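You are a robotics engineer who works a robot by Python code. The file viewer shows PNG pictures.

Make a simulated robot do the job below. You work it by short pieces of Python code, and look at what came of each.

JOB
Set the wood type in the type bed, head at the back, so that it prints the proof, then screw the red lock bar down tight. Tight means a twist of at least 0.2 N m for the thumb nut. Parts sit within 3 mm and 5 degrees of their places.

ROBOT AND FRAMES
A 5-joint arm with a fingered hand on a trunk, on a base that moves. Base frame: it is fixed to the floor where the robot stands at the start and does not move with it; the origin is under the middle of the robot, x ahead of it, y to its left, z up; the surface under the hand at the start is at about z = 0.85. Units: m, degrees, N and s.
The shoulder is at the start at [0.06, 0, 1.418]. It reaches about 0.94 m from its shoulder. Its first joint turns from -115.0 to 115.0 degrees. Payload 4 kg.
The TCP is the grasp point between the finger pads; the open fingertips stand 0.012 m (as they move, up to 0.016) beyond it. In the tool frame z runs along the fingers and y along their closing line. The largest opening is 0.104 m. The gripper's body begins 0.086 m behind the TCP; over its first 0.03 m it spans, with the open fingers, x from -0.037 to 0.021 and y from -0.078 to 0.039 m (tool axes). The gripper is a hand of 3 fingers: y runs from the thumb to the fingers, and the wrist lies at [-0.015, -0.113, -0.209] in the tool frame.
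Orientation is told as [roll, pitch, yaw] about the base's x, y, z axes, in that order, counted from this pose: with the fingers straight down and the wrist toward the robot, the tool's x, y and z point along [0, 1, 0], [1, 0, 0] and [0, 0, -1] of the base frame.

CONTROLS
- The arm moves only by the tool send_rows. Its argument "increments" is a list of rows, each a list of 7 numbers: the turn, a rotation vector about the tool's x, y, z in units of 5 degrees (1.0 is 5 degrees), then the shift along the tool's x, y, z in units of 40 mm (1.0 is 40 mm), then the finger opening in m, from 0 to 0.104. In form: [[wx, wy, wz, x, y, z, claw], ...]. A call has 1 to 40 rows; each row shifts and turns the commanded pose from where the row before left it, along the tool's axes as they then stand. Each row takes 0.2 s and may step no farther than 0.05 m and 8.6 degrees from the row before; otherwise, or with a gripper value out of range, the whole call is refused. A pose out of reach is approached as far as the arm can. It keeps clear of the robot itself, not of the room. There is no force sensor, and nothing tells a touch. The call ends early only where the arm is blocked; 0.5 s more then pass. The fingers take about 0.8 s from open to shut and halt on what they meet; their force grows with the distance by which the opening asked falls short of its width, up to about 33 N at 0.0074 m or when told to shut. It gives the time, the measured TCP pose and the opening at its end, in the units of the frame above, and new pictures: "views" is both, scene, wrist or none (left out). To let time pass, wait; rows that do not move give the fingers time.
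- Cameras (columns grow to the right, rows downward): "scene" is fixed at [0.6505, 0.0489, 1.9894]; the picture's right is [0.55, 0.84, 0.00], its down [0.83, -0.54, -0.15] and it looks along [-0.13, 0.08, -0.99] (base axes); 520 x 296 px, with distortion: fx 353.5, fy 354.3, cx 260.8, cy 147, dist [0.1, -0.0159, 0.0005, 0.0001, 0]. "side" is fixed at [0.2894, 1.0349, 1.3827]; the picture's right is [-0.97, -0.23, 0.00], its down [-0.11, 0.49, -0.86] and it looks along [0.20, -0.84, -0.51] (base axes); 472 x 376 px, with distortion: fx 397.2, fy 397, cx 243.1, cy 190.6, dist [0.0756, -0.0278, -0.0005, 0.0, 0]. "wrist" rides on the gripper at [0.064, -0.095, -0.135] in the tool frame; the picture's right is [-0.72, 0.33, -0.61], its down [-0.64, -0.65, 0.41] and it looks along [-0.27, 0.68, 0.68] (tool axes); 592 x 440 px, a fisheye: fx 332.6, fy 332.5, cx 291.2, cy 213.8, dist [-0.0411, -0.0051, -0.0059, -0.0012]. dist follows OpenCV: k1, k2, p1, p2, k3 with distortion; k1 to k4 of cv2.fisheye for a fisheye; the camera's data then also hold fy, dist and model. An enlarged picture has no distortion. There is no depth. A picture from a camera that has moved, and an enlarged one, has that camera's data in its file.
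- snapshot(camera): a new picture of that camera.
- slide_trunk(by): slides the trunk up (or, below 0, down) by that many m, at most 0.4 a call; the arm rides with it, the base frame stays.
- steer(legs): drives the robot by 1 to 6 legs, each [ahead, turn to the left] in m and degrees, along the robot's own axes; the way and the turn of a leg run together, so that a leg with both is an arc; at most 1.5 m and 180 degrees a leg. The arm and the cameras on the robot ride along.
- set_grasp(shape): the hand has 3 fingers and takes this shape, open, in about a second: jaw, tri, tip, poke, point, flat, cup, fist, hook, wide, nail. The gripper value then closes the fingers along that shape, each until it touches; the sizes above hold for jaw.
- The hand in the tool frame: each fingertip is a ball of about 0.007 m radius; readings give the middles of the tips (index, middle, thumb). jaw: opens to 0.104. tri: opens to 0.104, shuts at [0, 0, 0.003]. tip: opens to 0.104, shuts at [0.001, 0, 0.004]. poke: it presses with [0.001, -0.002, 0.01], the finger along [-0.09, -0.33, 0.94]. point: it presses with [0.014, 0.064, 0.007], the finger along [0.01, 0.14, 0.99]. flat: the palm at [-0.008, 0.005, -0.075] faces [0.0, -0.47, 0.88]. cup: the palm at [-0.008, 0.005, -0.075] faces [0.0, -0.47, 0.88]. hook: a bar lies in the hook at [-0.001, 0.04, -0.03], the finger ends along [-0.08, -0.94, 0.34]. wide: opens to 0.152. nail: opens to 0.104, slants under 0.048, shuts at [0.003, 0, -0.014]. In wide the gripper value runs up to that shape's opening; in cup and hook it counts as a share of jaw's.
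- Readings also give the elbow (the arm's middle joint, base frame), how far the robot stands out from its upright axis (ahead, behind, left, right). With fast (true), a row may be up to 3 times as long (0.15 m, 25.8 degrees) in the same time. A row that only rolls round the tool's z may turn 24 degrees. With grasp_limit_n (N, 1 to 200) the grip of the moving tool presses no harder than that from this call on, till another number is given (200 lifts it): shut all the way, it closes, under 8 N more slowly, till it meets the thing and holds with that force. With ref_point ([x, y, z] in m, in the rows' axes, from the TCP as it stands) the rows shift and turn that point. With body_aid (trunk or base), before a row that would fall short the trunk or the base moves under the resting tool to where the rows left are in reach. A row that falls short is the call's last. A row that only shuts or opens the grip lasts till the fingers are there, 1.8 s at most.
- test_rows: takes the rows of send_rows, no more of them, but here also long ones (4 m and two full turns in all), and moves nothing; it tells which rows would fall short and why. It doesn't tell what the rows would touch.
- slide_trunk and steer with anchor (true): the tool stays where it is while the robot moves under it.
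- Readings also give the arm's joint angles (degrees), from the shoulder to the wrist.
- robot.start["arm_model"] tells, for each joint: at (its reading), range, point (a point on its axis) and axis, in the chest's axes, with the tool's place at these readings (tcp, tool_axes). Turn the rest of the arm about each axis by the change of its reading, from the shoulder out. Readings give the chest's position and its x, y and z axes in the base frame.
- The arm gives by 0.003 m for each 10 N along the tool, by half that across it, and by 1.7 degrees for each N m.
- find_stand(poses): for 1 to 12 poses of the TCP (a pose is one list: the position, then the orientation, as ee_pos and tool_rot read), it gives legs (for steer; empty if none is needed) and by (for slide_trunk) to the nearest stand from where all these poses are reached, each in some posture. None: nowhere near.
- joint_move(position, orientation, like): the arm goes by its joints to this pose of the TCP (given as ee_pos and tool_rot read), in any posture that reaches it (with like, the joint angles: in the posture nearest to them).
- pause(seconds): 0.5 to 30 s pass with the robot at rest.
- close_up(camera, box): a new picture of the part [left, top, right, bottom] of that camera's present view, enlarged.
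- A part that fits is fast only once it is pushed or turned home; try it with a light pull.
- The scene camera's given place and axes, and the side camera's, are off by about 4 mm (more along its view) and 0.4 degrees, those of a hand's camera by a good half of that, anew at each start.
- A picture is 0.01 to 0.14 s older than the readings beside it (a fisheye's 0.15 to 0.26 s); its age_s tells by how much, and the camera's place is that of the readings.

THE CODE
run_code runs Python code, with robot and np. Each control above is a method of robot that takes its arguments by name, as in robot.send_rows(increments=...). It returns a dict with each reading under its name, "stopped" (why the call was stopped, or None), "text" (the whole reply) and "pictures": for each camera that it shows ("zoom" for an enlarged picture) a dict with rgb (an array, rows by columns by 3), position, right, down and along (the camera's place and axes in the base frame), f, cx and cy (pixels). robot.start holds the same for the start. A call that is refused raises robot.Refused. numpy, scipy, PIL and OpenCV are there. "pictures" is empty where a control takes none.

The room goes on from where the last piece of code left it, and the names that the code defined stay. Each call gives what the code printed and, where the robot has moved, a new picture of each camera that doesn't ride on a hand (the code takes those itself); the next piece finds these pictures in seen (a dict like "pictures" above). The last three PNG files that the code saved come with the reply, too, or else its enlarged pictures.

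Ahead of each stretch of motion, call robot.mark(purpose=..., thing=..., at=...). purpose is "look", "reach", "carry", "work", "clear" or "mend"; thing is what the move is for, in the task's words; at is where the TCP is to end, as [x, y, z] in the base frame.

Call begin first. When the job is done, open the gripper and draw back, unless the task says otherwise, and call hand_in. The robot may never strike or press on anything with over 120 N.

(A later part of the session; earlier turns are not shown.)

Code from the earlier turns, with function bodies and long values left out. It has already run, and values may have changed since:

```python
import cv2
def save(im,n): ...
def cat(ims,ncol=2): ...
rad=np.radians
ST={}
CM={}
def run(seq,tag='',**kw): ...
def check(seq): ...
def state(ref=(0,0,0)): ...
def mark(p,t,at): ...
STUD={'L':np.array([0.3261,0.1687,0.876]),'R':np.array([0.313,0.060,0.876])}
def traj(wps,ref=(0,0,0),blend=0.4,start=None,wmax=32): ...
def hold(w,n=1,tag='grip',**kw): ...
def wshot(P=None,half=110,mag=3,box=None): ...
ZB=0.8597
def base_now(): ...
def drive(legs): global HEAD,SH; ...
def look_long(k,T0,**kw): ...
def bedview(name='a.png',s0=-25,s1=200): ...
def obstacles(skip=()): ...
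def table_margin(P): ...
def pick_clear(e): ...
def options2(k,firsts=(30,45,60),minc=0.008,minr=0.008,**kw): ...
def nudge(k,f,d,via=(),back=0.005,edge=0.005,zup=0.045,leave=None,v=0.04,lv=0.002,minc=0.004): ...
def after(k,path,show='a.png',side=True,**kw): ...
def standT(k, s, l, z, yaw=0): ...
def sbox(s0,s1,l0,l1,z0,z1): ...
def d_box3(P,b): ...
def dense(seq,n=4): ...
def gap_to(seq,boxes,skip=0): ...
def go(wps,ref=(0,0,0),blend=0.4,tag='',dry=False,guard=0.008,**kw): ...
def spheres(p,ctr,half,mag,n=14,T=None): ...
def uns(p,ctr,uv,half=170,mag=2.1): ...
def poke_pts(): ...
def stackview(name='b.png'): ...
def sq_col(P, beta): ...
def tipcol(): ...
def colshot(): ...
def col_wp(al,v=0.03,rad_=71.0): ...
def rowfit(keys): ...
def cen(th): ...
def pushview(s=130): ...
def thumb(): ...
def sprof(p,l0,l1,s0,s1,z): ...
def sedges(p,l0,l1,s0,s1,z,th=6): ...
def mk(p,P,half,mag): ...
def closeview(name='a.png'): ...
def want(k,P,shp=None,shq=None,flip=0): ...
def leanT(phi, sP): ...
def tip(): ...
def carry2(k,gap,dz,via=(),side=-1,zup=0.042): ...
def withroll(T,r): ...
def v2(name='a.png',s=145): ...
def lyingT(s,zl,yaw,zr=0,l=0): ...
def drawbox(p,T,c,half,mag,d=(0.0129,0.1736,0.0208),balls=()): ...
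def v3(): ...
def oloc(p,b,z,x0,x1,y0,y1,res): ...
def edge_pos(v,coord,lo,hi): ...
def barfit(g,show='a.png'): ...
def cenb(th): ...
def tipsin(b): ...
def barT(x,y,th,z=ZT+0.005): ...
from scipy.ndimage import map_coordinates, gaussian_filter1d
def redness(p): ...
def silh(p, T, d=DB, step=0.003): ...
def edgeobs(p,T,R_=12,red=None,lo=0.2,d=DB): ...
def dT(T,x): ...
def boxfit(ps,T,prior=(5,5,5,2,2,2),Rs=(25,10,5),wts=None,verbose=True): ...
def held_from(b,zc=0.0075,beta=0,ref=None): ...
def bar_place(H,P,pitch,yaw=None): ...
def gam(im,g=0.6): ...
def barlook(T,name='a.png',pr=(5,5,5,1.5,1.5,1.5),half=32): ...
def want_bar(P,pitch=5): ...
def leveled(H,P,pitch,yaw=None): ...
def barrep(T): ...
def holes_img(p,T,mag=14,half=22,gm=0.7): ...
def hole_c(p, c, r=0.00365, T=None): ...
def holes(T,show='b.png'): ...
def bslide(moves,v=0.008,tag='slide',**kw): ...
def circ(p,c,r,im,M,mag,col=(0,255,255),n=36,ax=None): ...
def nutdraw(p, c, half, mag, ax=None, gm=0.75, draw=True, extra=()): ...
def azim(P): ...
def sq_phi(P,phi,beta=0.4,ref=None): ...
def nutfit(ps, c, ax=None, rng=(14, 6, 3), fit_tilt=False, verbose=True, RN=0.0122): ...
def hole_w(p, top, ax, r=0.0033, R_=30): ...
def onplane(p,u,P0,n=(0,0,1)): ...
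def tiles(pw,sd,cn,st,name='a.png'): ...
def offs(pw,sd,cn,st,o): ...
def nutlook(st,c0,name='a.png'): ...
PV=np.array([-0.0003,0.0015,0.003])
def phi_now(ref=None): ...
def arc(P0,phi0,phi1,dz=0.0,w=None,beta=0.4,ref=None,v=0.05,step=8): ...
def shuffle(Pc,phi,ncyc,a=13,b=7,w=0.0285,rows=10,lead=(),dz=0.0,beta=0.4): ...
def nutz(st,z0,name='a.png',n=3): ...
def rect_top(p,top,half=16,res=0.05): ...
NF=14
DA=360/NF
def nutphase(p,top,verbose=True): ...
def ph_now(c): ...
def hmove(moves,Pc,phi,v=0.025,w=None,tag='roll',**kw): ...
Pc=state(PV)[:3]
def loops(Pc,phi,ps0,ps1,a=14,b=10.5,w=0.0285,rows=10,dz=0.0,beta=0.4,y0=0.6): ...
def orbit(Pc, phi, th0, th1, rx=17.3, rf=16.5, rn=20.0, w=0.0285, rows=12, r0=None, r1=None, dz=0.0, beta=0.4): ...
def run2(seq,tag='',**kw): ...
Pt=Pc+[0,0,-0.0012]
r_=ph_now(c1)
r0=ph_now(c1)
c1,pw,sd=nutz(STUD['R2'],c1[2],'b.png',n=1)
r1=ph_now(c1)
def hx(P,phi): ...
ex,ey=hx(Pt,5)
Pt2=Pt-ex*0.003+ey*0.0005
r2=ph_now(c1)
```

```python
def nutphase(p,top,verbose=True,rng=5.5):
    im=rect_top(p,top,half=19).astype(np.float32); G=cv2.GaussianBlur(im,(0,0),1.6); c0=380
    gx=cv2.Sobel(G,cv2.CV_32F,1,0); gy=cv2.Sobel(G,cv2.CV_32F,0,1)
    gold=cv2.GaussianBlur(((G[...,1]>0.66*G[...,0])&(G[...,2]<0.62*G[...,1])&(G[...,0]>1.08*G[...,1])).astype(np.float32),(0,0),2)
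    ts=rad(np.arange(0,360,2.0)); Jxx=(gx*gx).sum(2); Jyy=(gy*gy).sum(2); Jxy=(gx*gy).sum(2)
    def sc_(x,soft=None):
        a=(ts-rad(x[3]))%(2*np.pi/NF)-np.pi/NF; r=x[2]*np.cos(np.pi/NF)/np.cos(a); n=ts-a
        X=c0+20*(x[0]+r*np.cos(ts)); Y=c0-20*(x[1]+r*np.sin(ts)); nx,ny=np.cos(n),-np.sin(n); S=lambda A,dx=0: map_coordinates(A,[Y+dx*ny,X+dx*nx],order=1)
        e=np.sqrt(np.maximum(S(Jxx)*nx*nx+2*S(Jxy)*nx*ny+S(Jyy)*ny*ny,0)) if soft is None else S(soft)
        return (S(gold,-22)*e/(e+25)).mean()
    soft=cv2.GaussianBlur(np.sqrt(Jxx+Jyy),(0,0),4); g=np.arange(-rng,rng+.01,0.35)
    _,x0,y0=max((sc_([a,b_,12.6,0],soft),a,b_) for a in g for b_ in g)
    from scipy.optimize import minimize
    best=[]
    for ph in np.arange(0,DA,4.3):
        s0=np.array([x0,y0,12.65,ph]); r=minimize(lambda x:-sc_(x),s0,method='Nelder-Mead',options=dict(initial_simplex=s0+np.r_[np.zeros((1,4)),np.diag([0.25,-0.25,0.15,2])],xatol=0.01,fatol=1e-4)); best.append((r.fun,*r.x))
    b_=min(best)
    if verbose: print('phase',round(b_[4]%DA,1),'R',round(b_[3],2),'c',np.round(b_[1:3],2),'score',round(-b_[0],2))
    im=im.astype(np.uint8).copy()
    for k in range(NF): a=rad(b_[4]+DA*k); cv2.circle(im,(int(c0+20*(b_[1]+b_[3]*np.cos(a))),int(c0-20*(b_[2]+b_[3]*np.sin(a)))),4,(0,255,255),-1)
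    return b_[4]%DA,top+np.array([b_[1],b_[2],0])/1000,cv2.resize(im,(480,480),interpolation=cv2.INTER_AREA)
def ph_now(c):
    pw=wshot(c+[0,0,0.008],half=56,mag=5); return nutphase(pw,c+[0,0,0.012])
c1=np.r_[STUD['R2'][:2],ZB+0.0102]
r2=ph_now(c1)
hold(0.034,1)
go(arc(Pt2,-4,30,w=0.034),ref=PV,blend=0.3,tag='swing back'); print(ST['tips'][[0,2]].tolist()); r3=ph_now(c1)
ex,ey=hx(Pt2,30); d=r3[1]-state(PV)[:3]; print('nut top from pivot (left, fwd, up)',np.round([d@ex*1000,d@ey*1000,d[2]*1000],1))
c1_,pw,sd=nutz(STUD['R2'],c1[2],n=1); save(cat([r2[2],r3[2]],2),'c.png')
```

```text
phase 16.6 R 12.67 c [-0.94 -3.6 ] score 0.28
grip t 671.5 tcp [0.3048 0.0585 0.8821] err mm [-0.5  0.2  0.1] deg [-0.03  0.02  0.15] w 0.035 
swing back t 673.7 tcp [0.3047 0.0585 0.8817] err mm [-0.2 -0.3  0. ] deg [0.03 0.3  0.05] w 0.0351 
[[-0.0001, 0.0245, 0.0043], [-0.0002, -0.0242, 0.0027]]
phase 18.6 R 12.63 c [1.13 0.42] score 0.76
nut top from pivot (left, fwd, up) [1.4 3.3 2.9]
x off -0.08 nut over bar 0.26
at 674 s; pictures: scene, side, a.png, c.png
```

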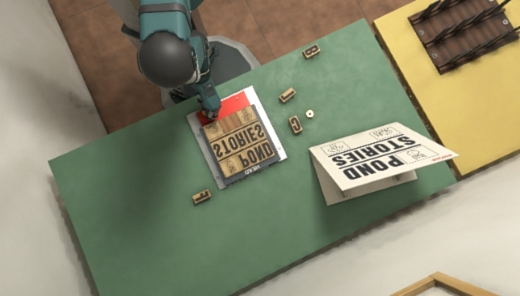

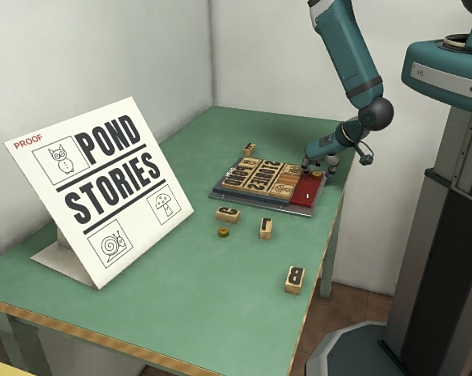

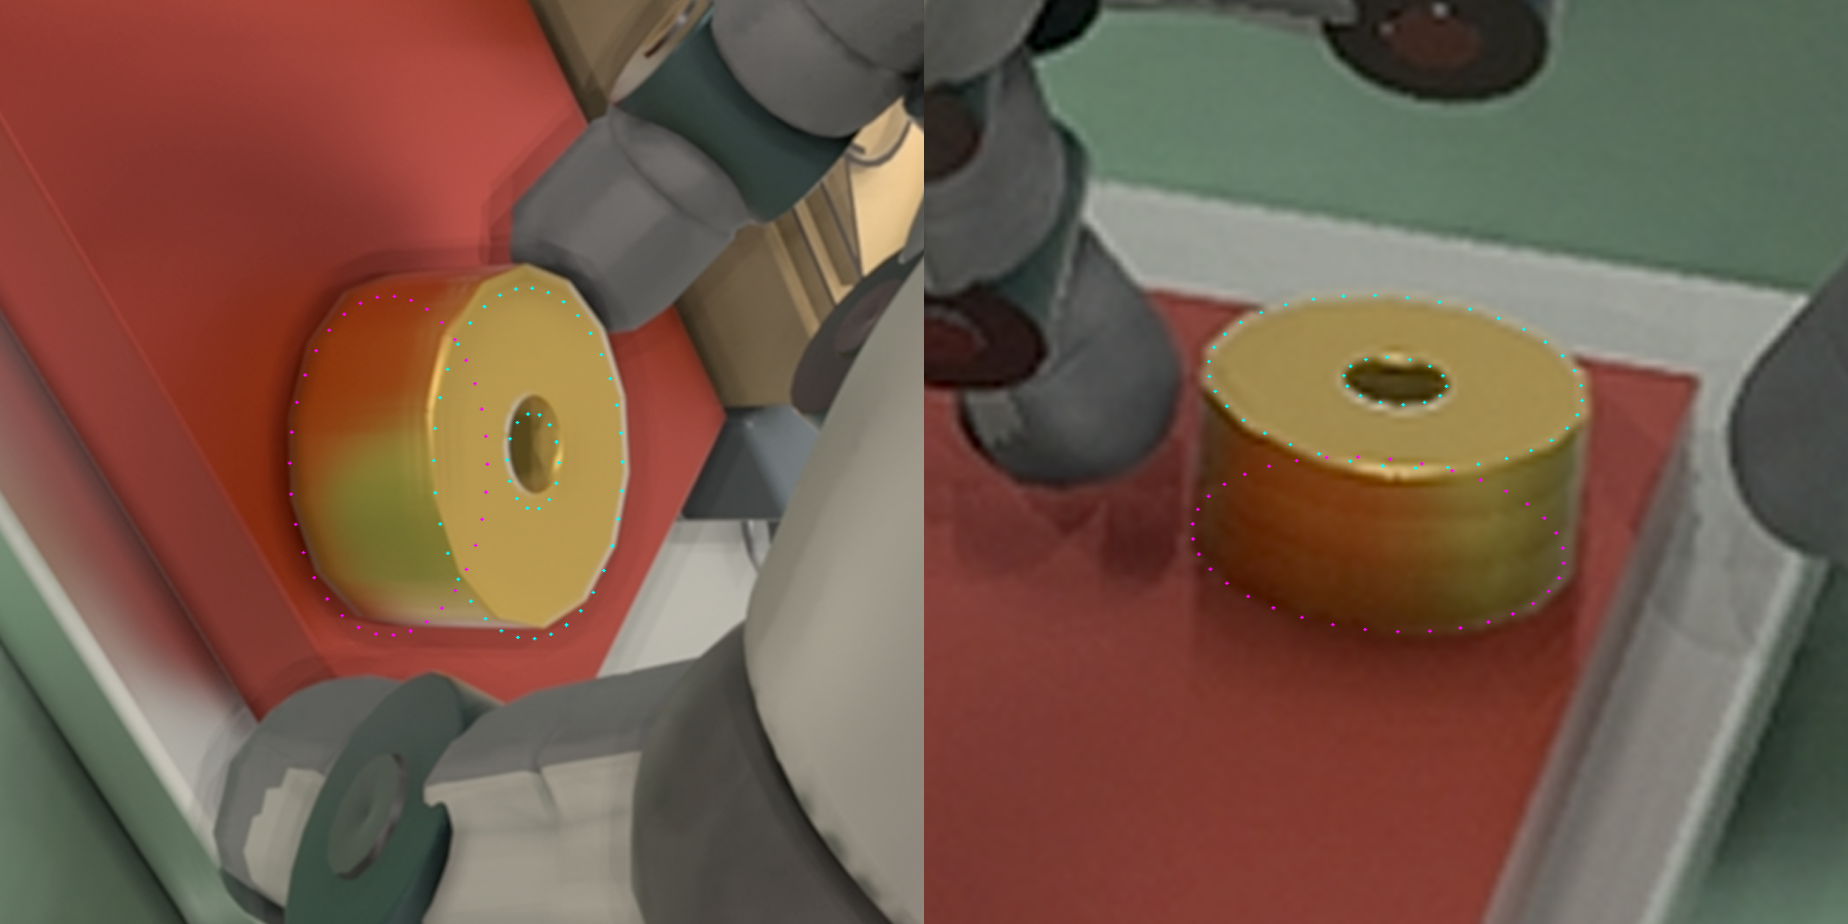

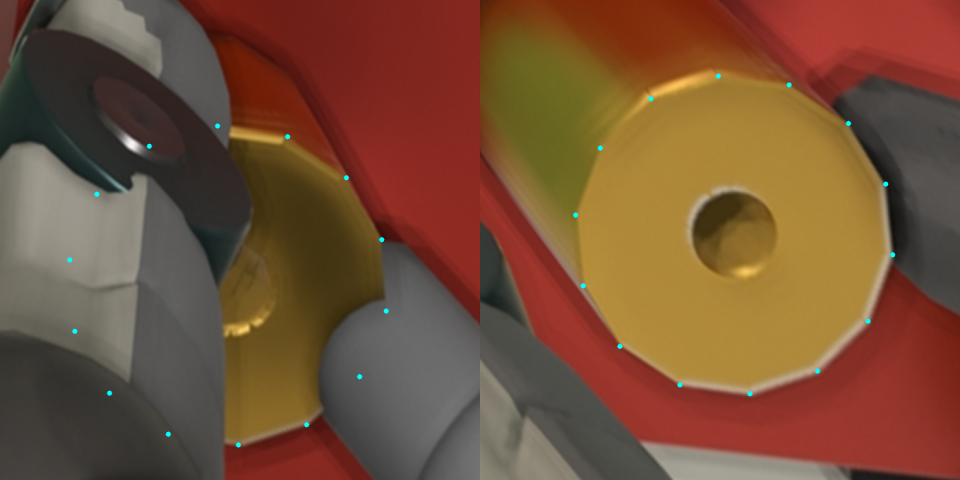

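```python
Pt3=Pt2+np.array([0.0005,0.0003,-0.001])
go([(Pt3,sq_phi(Pt3,30,0.4,PV),0.034,0.01)],ref=PV,blend=0.0,tag='down')
hold(0.0,2,grasp_limit_n=35); IM=[]
def st(): 
    r=ph_now(c1); IM.append(r[2]); ph=phi_now(); ex,ey=hx(Pt3,ph); d=r[1]-state(PV)[:3]; print('   phi',round(ph,1),'tips',(ST['tips'][[0,2]]*1000).round(1).tolist(),'nut (left,fwd)',np.round([d@ex*1000,d@ey*1000],1))
st()
for a,b_ in((30,20),(20,10),(10,0)):
    go(arc(Pt3,a,b_,step=5),ref=PV,blend=0.2,tag='tighten'); st()
save(cat(IM,4),'c.png'); c1_,pw,sd=nutz(STUD['R2'],c1[2],n=1)
```

```text
down t 674.1 tcp [0.3061 0.0604 0.8814] err mm [0.7 1.3 0.7] deg [ 0.03  0.1  -0.05] w 0.0348 
grip t 676.4 tcp [0.3052 0.0586 0.8802] err mm [-0.2 -0.5 -0.5] deg [ 0.23  0.2  -0.05] w 0.0213 
phase 7.7 R 12.64 c [1.44 0.22] score 0.35
   phi 30.0 tips [[0.6, 19.7, 2.4], [-0.3, -12.9, 2.3]] nut (left,fwd) [0.9 3.1]
tighten t 677.6 tcp [0.3055 0.0585 0.8802] err mm [-0.1 -0.4 -0.6] deg [-0.09  0.12  0.25] w 0.0213 
phase 22.9 R 12.62 c [ 1.83 -0.49] score 0.39
   phi 20.0 tips [[0.6, 19.7, 2.4], [0.6, -13.1, 2.6]] nut (left,fwd) [0.8 3.4]
tighten t 678.6 tcp [0.3061 0.057  0.881 ] err mm [ 0.3 -1.8  0. ] deg [ 0.03 -0.01 -0.15] w 0.0213 
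phase 11.9 R 12.76 c [ 1.77 -1.01] score 0.41
   phi 10.0 tips [[0.6, 19.7, 2.4], [2.1, -12.8, 1.9]] nut (left,fwd) [0.9 3.4]
tighten t 679.6 tcp [0.3063 0.0573 0.8807] err mm [ 0.5 -1.4 -0.3] deg [0.1  0.06 0.15] w 0.0213 
phase 2.3 R 12.69 c [ 1.89 -1.34] score 0.43
   phi -0.0 tips [[0.6, 19.7, 2.4], [1.0, -12.9, 1.5]] nut (left,fwd) [1.2 3.5]
x off -0.1 nut over bar 0.11
at 680 s; pictures: scene, side, c.png, a.png
```

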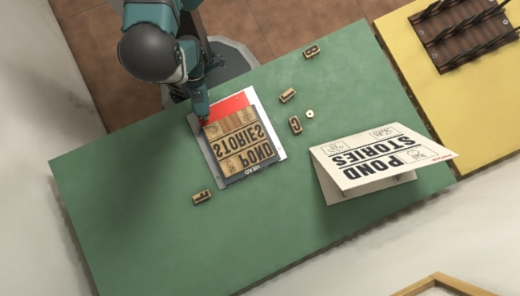

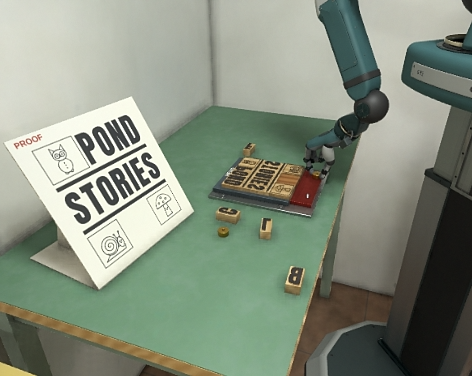

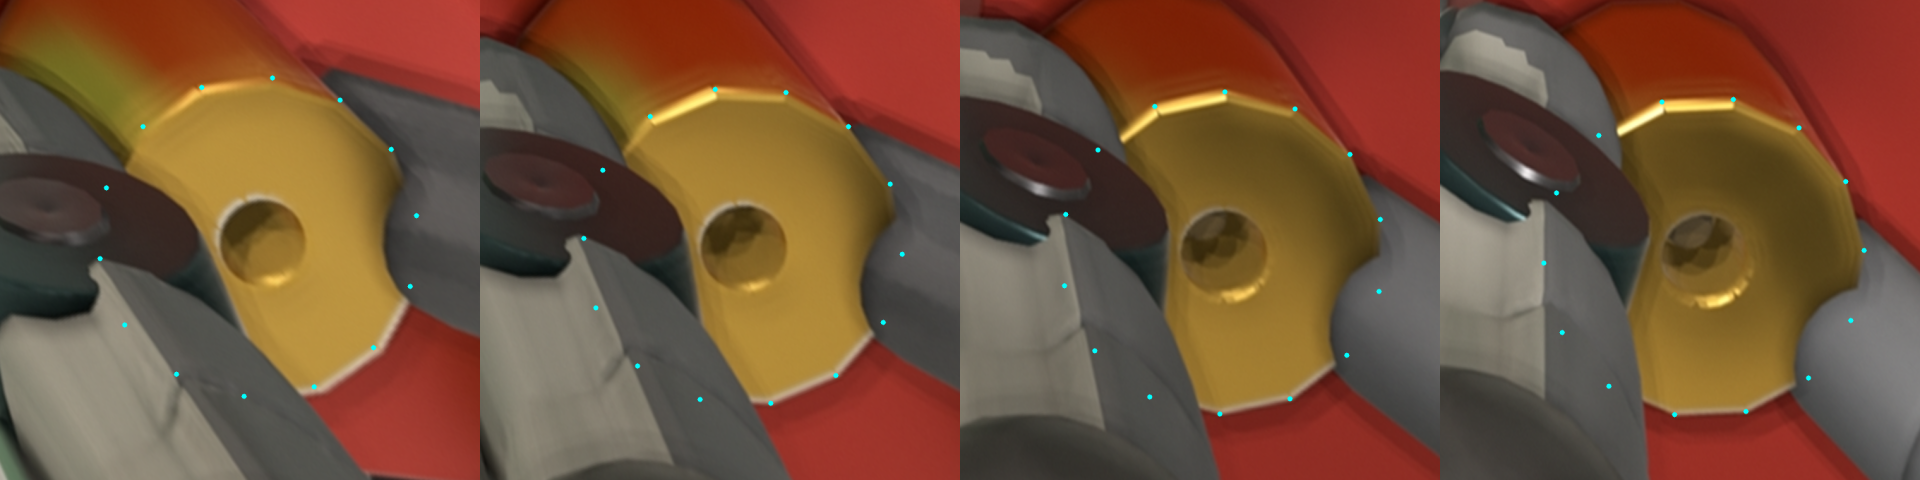

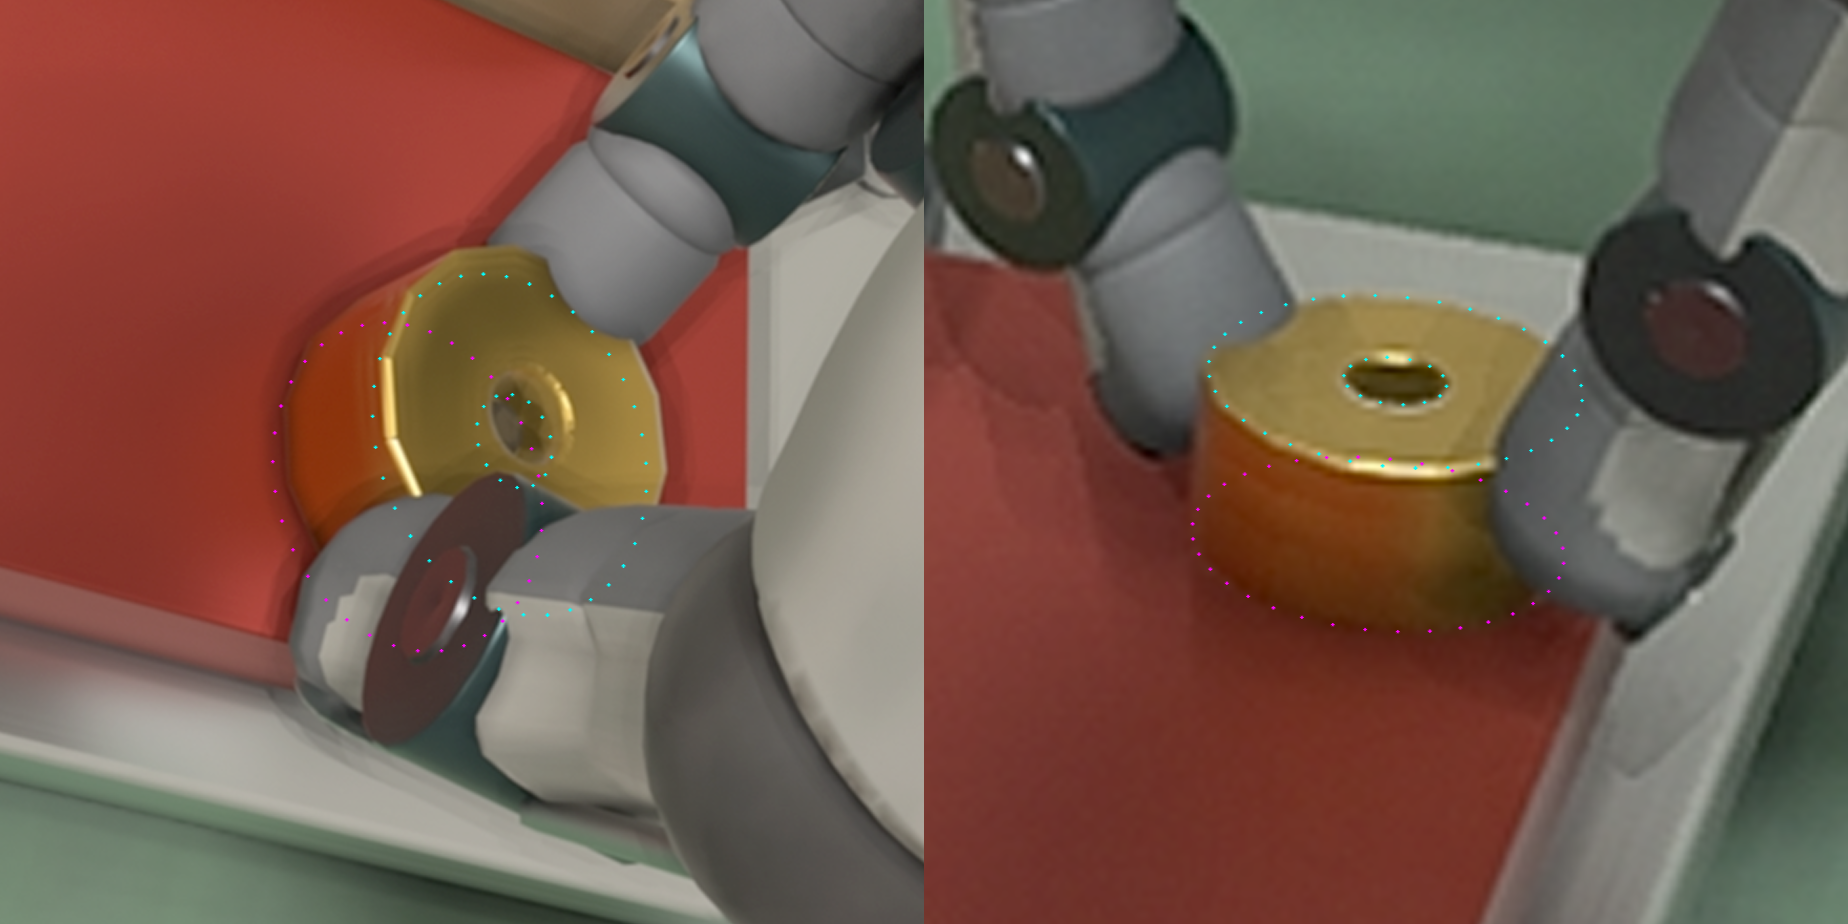

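```python
IM=[]
for a,b_ in((0,-17),(-17,-34)):
    go(arc(Pt3,a,b_,step=6),ref=PV,blend=0.2,tag='tighten'); st()
save(cat(IM,4),'c.png'); c1_,pw,sd=nutz(STUD['R2'],c1[2],n=1)
```

```text
tighten t 680.9 tcp [0.3052 0.0597 0.8795] err mm [-0.6  1.2 -1.5] deg [-0.17  0.03  0.25] w 0.0213 
phase 12.4 R 12.6 c [ 1.23 -2.75] score 0.45
   phi -17.0 tips [[1.1, 19.1, 2.9], [-1.3, -14.1, 2.1]] nut (left,fwd) [0.7 3.5]
tighten t 682.3 tcp [0.3052 0.0596 0.8797] err mm [-0.2  1.1 -1.2] deg [0.03 0.17 0.15] w 0.0206 
phase 20.8 R 12.64 c [ 0.29 -2.4 ] score 0.48
   phi -34.0 tips [[1.0, 18.6, 2.9], [-1.3, -14.1, 2.1]] nut (left,fwd) [1.  2.4]
x off -0.22 nut over bar -0.24
at 682 s; pictures: scene, side, c.png, a.png
```

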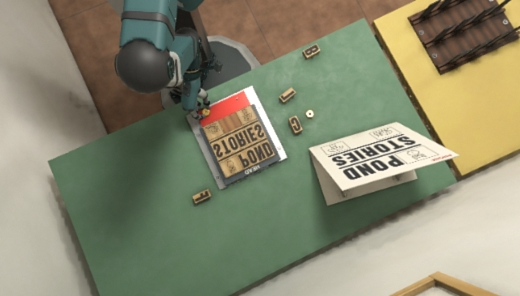

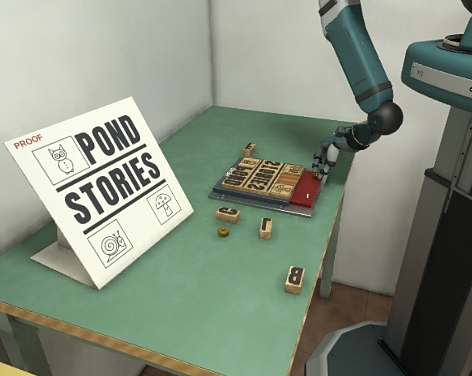

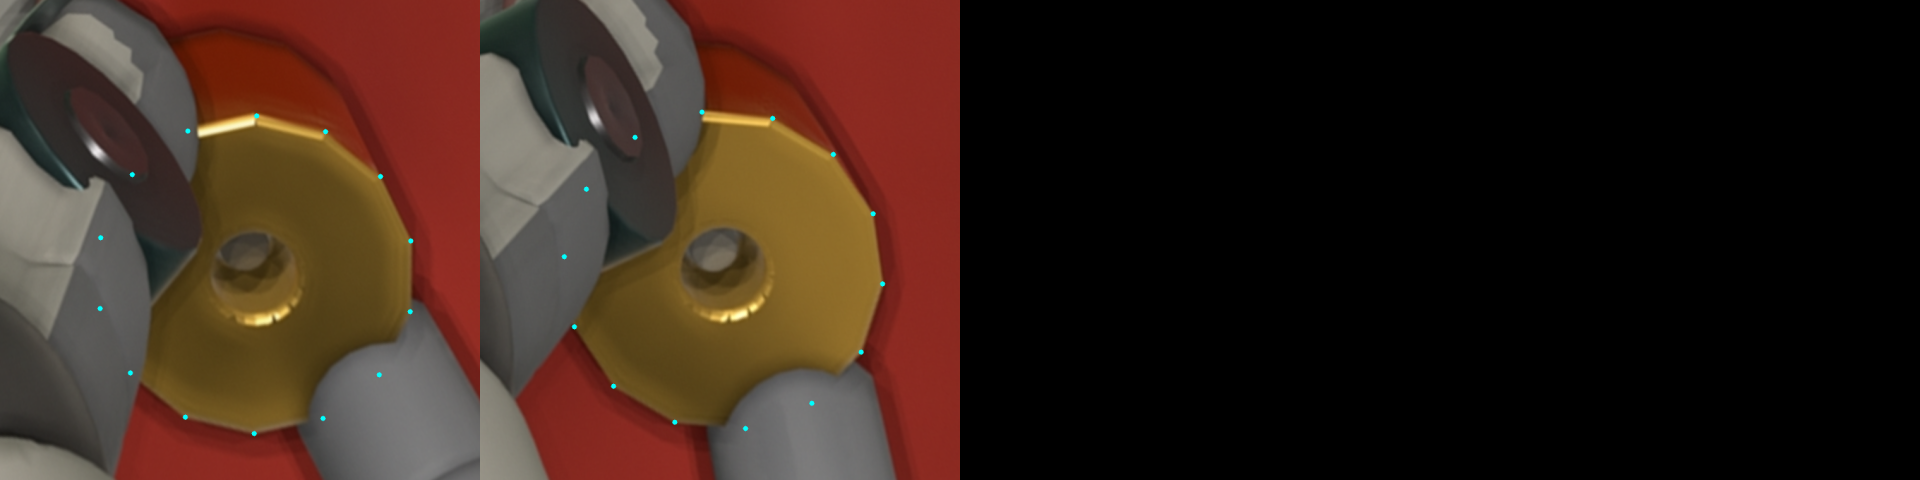

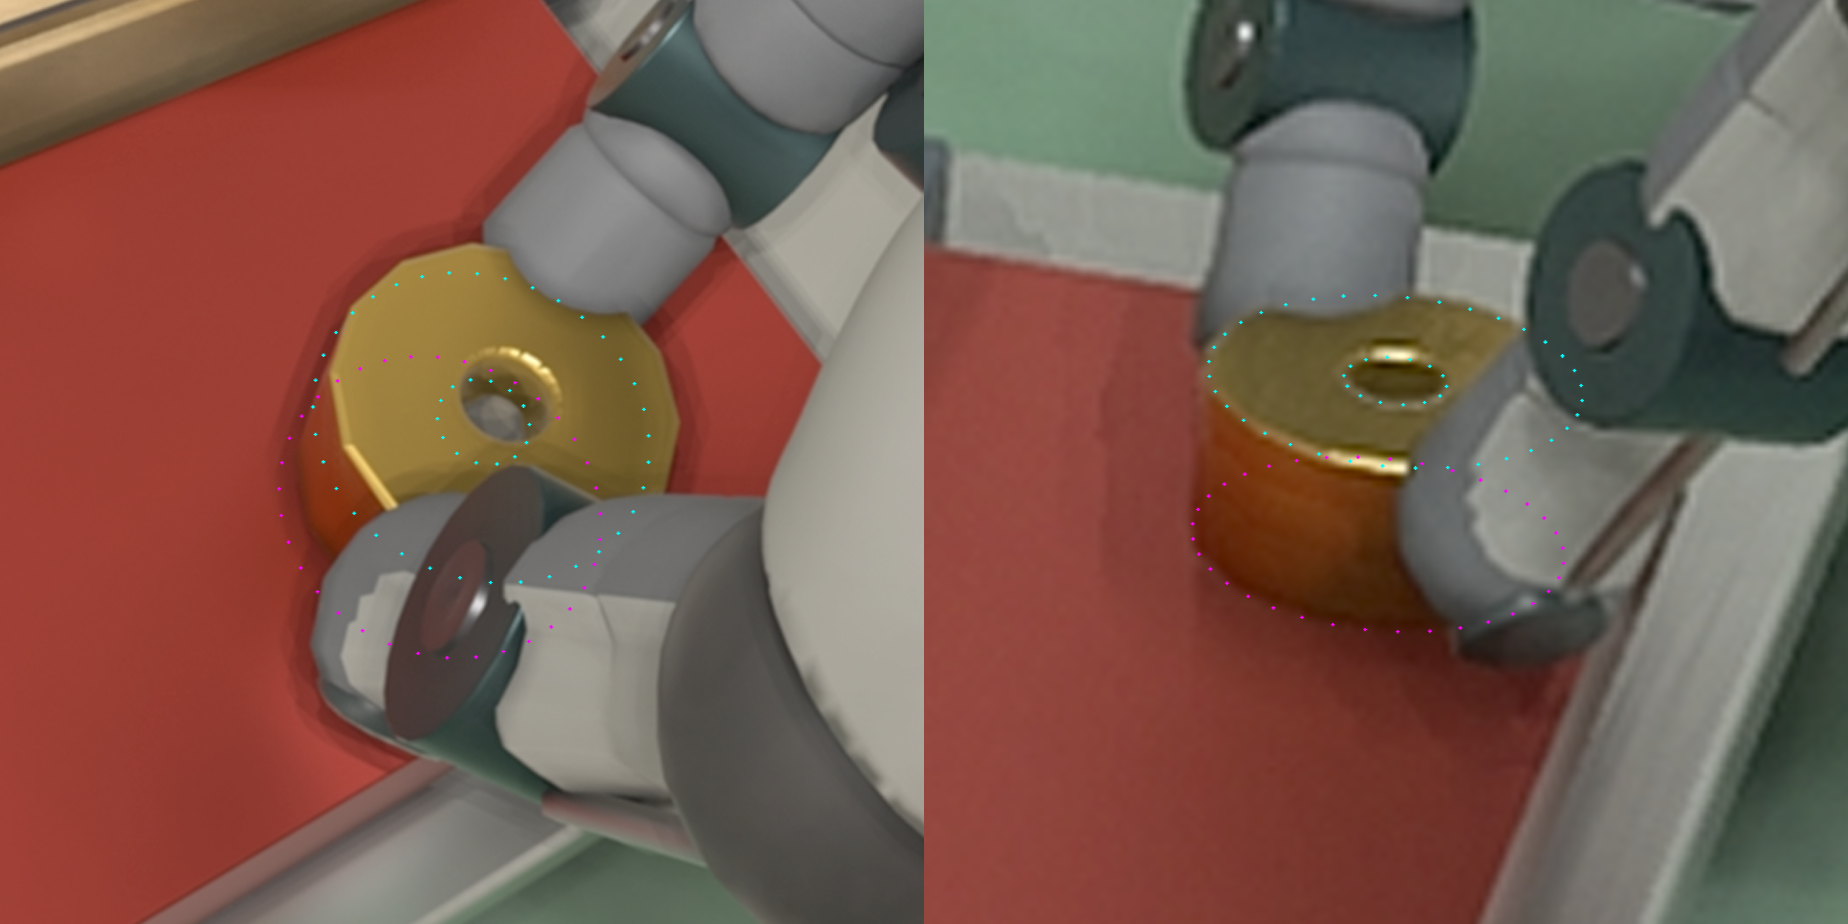

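```python
def stroke(stops=(13,-4,-21,-34),start=30,lim=35):
    global IM; IM=[]
    ph=phi_now(); seq=[(CM['p'],CM['R'],0.034)]*2+traj(arc(Pt3,ph,start,w=0.034),PV,0.3,wmax=38); check(seq); run(seq,'swing back'); st()
    hold(0.0,1,grasp_limit_n=lim); st(); a=start
    for b_ in stops:
        go(arc(Pt3,a,b_,step=6),ref=PV,blend=0.2,tag='tighten'); st(); a=b_
    save(cat(IM,3),'c.png')
stroke(stops=(12,-6))
```

```text
swing back t 686.1 tcp [0.3065 0.0595 0.881 ] err mm [1.1 0.4 0.3] deg [-0.07 -0.    0.25] w 0.0352 
phase 25.4 R 12.58 c [0.21 1.24] score 0.77
   phi 30.0 tips [[-0.7, 24.0, 4.0], [-0.8, -25.2, 3.0]] nut (left,fwd) [1.9 1.9]
grip t 687.4 tcp [0.3066 0.0587 0.8801] err mm [ 1.2 -0.4 -0.6] deg [ 0.03 -0.1   0.05] w 0.0166 
phase 25.1 R 12.52 c [0.13 0.86] score 0.39
   phi 30.0 tips [[0.5, 16.5, 4.0], [0.8, -14.2, 3.0]] nut (left,fwd) [1.5 1.8]
tighten t 688.8 tcp [0.3067 0.0589 0.8805] err mm [ 1.   0.1 -0.4] deg [-0.1  -0.28  0.05] w 0.0143 
phase 10.9 R 12.55 c [-0.01 -0.45] score 0.39
   phi 12.0 tips [[0.5, 16.5, 4.0], [-0.5, -13.8, 2.8]] nut (left,fwd) [0.7 1.5]
tighten t 690.4 tcp [0.3062 0.0588 0.8809] err mm [ 0.4  0.2 -0.1] deg [-0.09 -0.06  0.15] w 0.0144 
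phase 17.1 R 12.64 c [ 0.38 -0.91] score 0.42
   phi -6.0 tips [[0.5, 16.5, 4.0], [0.9, -14.4, 1.8]] nut (left,fwd) [1.  1.8]
at 690 s; pictures: scene, side, c.png
```

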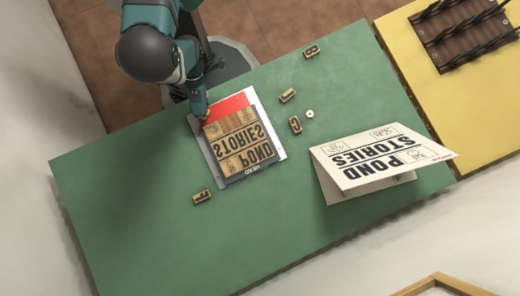

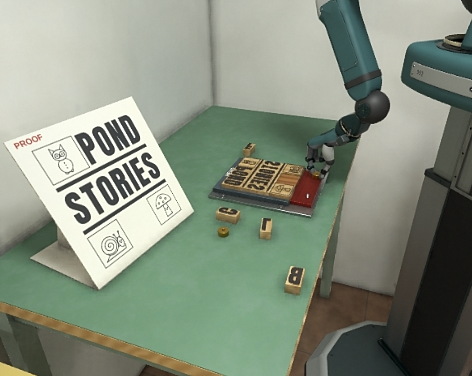

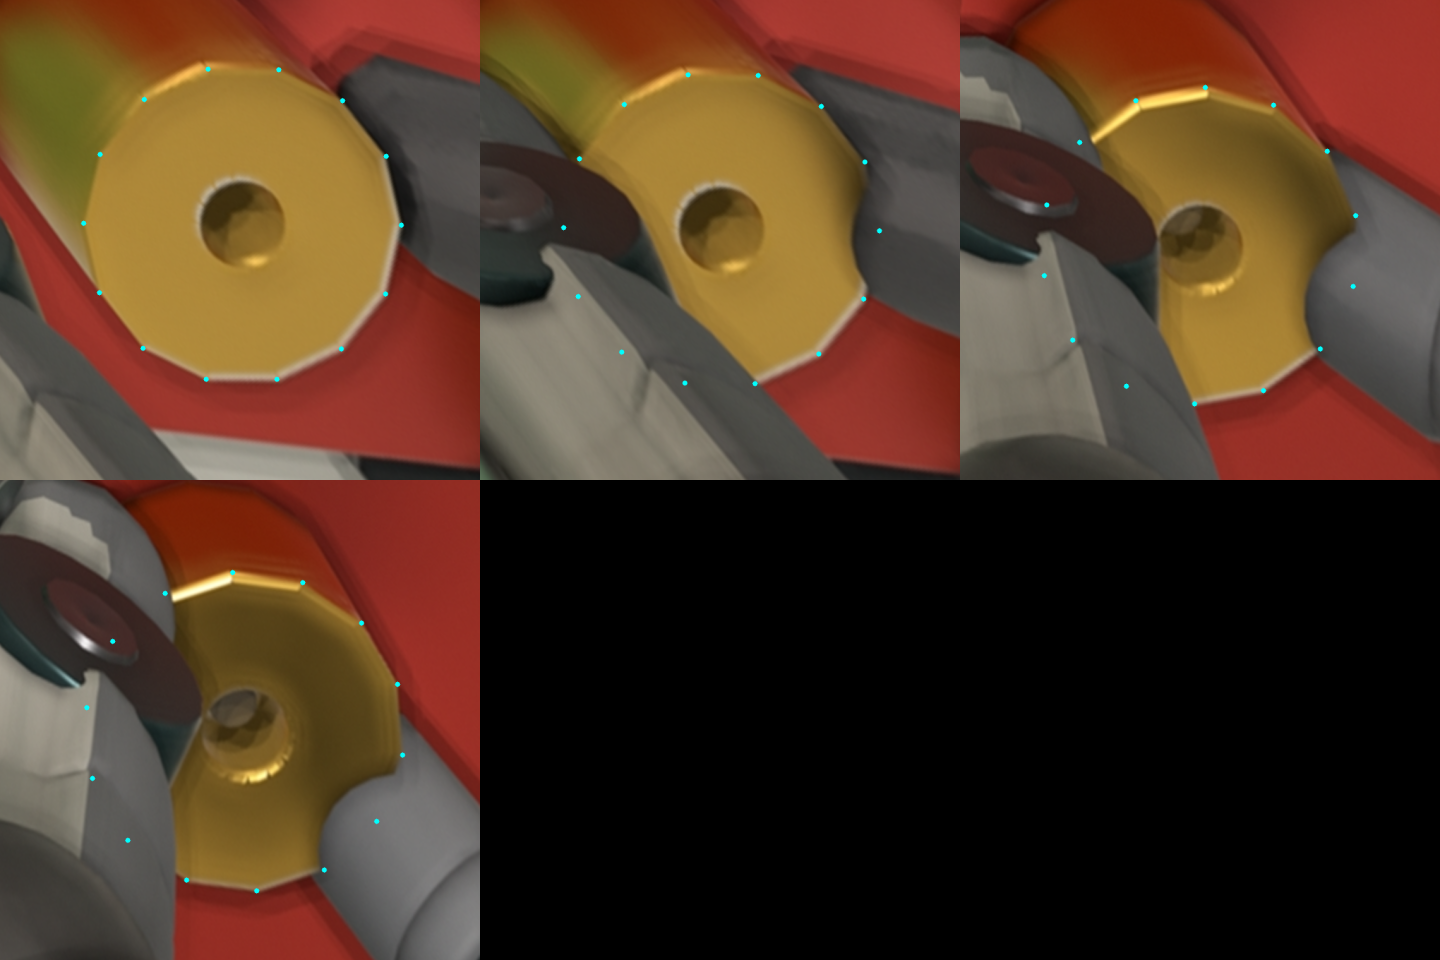

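```python
IM=[]
go(arc(Pt3,-6,-36,step=6),ref=PV,blend=0.2,tag='tighten'); st()
hold(0.034,1); st()
run(traj(arc(Pt3,-36,30,w=0.034),PV,0.3,wmax=38),'swing back'); st()
save(cat(IM,4),'c.png'); c1_,pw,sd=nutz(STUD['R2'],c1[2],n=5)
```

```text
tighten t 692.2 tcp [0.3057 0.0585 0.8808] err mm [ 0.3 -0.  -0.1] deg [-0.26  0.09  0.25] w 0.0143 
phase 14.7 R 12.56 c [-0.31 -1.07] score 0.45
   phi -36.0 tips [[0.4, 16.3, 3.9], [1.1, -14.1, 1.9]] nut (left,fwd) [1.1 0.9]
grip t 693.7 tcp [0.3052 0.0596 0.8807] err mm [-0.2  1.1 -0.2] deg [-0.17  0.13  0.05] w 0.0408 
phase 14.9 R 12.57 c [ 1.01 -0.94] score 0.78
   phi -36.0 tips [[0.1, 29.9, 3.9], [-0.3, -25.2, 3.6]] nut (left,fwd) [2.4 1.4]
swing back t 696.9 tcp [0.3052 0.0582 0.8807] err mm [-0.2 -0.9  0. ] deg [-0.16 -0.2   0.15] w 0.0345 
phase 15.4 R 12.58 c [1.22 1.11] score 0.76
   phi 30.0 tips [[0.0, 23.9, 3.6], [-0.3, -25.2, 3.6]] nut (left,fwd) [1.8 2.9]
x off -0.03 nut over bar -0.16
at 697 s; pictures: scene, side, c.png, a.png
```

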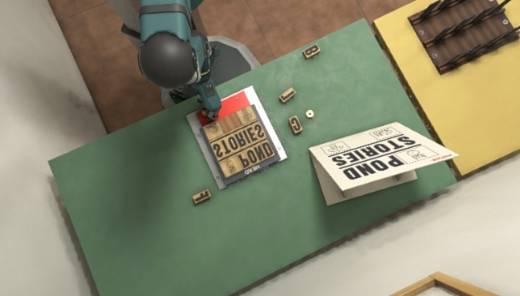

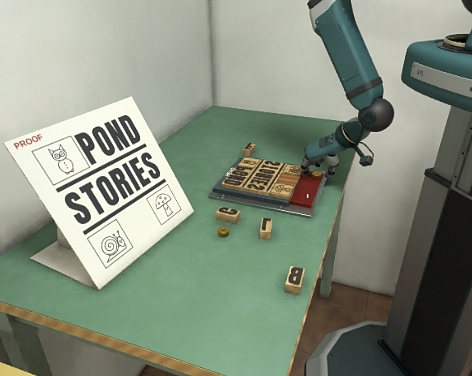

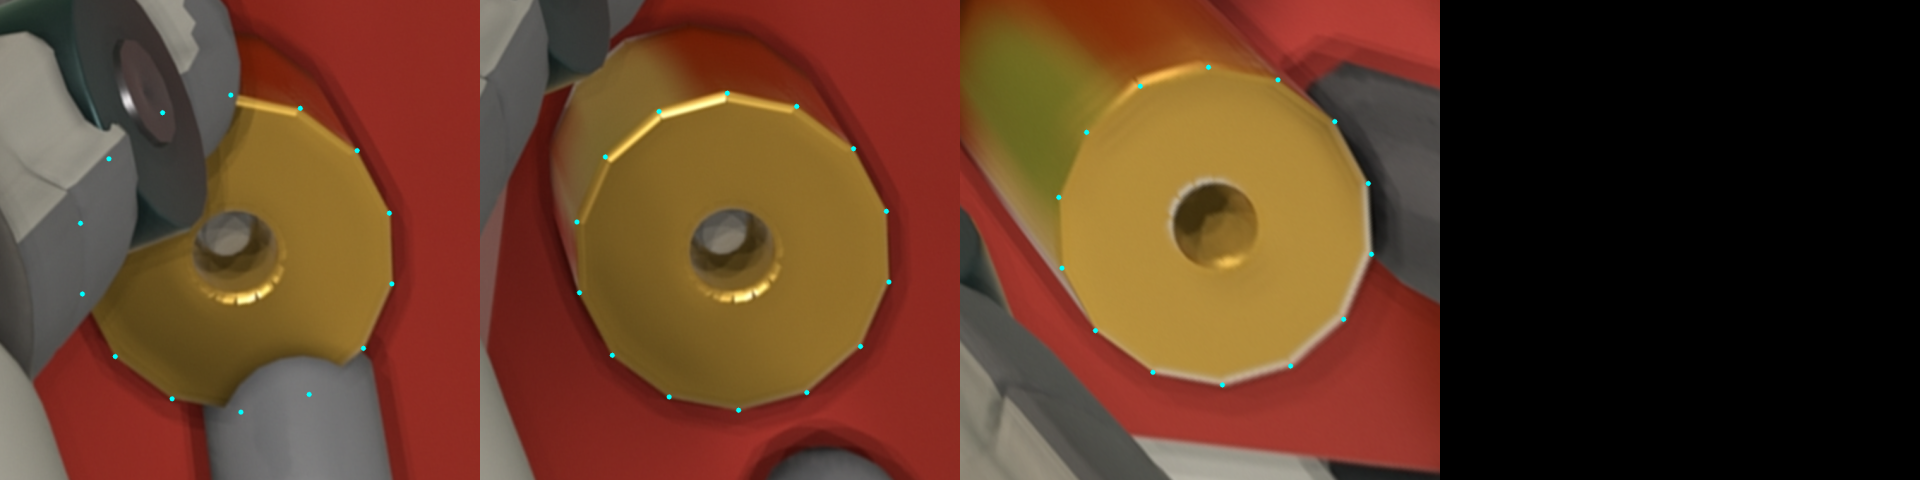

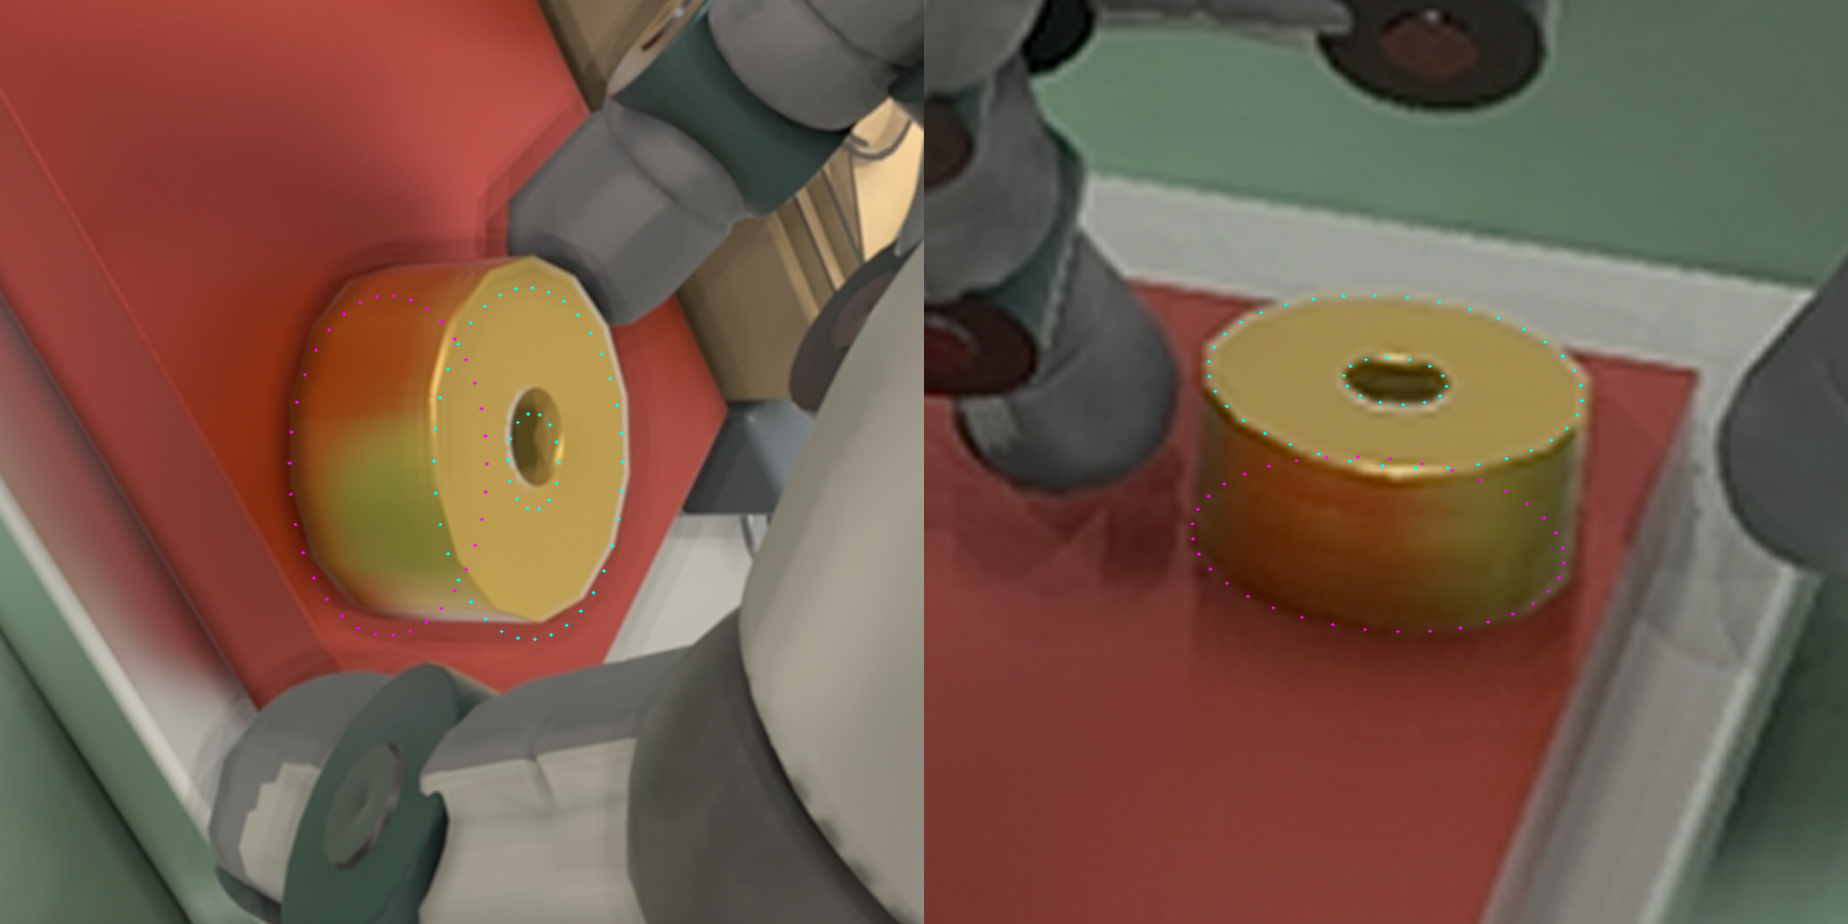

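```python
IM=[]
hold(0.0,1,grasp_limit_n=35); st(); a=30
for b_ in (13,-4):
    go(arc(Pt3,a,b_,step=6),ref=PV,blend=0.2,tag='tighten'); st(); a=b_
save(cat(IM,4),'c.png')
```

```text
grip t 698.2 tcp [0.3069 0.058  0.8802] err mm [ 1.5 -1.1 -0.5] deg [-0.16 -0.3   0.15] w 0.0185 
phase 16.9 R 12.71 c [-0.4   1.39] score 0.43
   phi 30.0 tips [[-0.7, 17.1, 3.9], [-0.1, -14.7, 2.8]] nut (left,fwd) [2.1 1.3]
tighten t 699.7 tcp [0.3075 0.0588 0.8805] err mm [ 1.8 -0.  -0.4] deg [ 0.01 -0.21 -0.05] w 0.0156 
phase 10.0 R 12.63 c [-0.25 -0.14] score 0.41
   phi 13.0 tips [[-0.7, 17.1, 3.9], [-0.2, -13.9, 1.8]] nut (left,fwd) [0.9 1.2]
tighten t 701.0 tcp [0.307  0.0585 0.8803] err mm [ 1.2 -0.1 -0.7] deg [-0.34 -0.26  0.25] w 0.0157 
phase 20.6 R 12.48 c [ 0.15 -1.01] score 0.44
   phi -4.0 tips [[-0.7, 17.1, 3.9], [-0.2, -13.9, 1.8]] nut (left,fwd) [0.7 1.7]
at 701 s; pictures: scene, side, c.png
```

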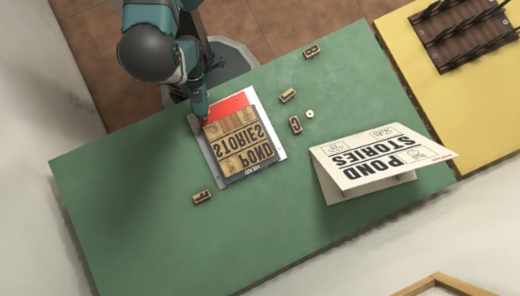

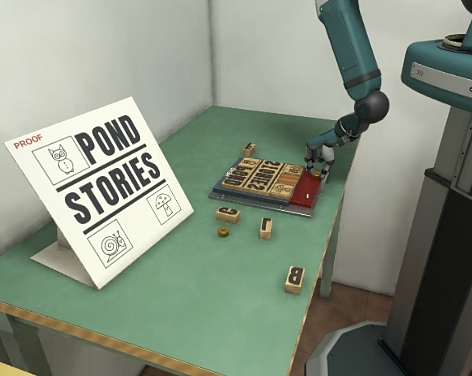

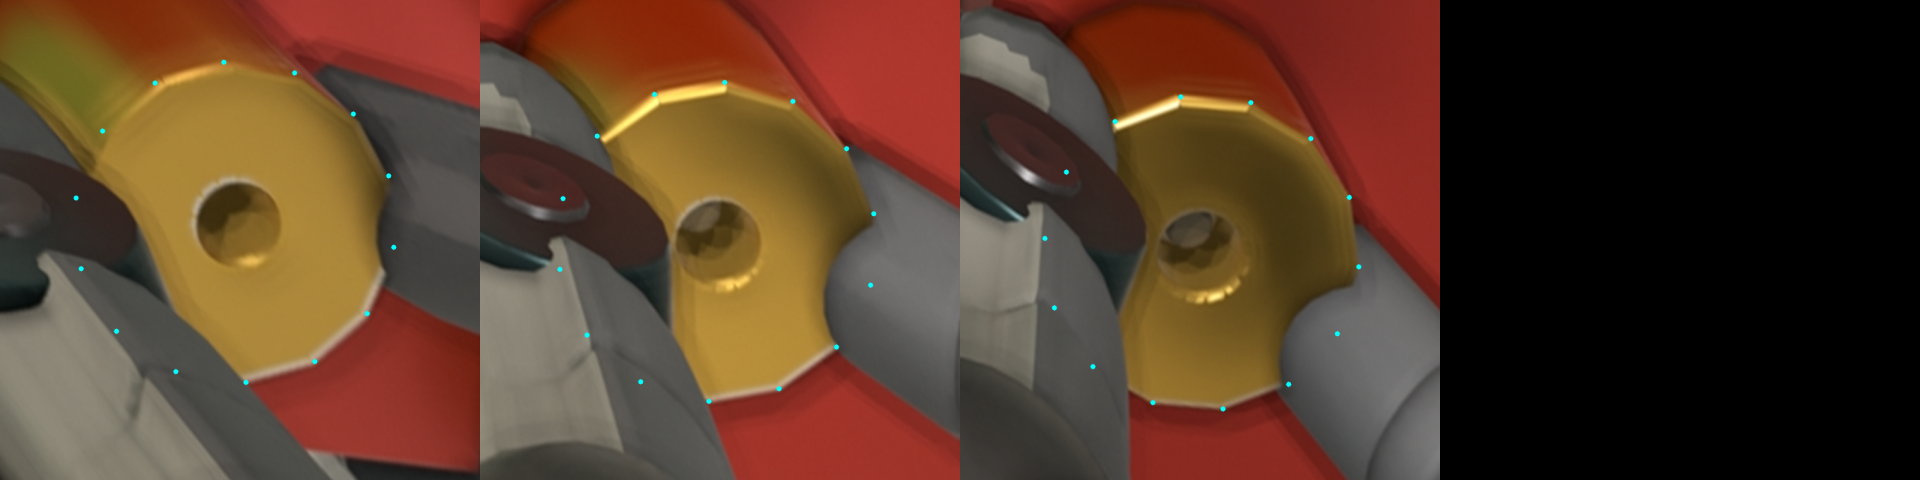

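```python
IM=[]; a=-4
for b_ in (-20,-36):
    go(arc(Pt3,a,b_,step=6),ref=PV,blend=0.2,tag='tighten'); st(); a=b_
save(cat(IM,4),'c.png'); c1_,pw,sd=nutz(STUD['R2'],c1[2],n=1)
```

```text
tighten t 702.3 tcp [0.3064 0.0578 0.8808] err mm [ 0.7 -0.7 -0.2] deg [-0.22 -0.21  0.05] w 0.0156 
phase 4.4 R 12.63 c [ 0.37 -1.08] score 0.44
   phi -20.0 tips [[-0.7, 17.1, 3.9], [0.3, -13.8, 2.1]] nut (left,fwd) [1.3 1.6]
tighten t 703.8 tcp [0.3062 0.058  0.8809] err mm [ 0.8 -0.5  0. ] deg [-0.13  0.04  0.15] w 0.0154 
phase 18.6 R 12.58 c [-0.44 -1.13] score 0.45
   phi -36.0 tips [[-0.7, 17.1, 3.9], [0.6, -13.8, 1.6]] nut (left,fwd) [1.  0.9]
x off -0.48 nut over bar -0.62
at 704 s; pictures: scene, side, c.png, a.png
```

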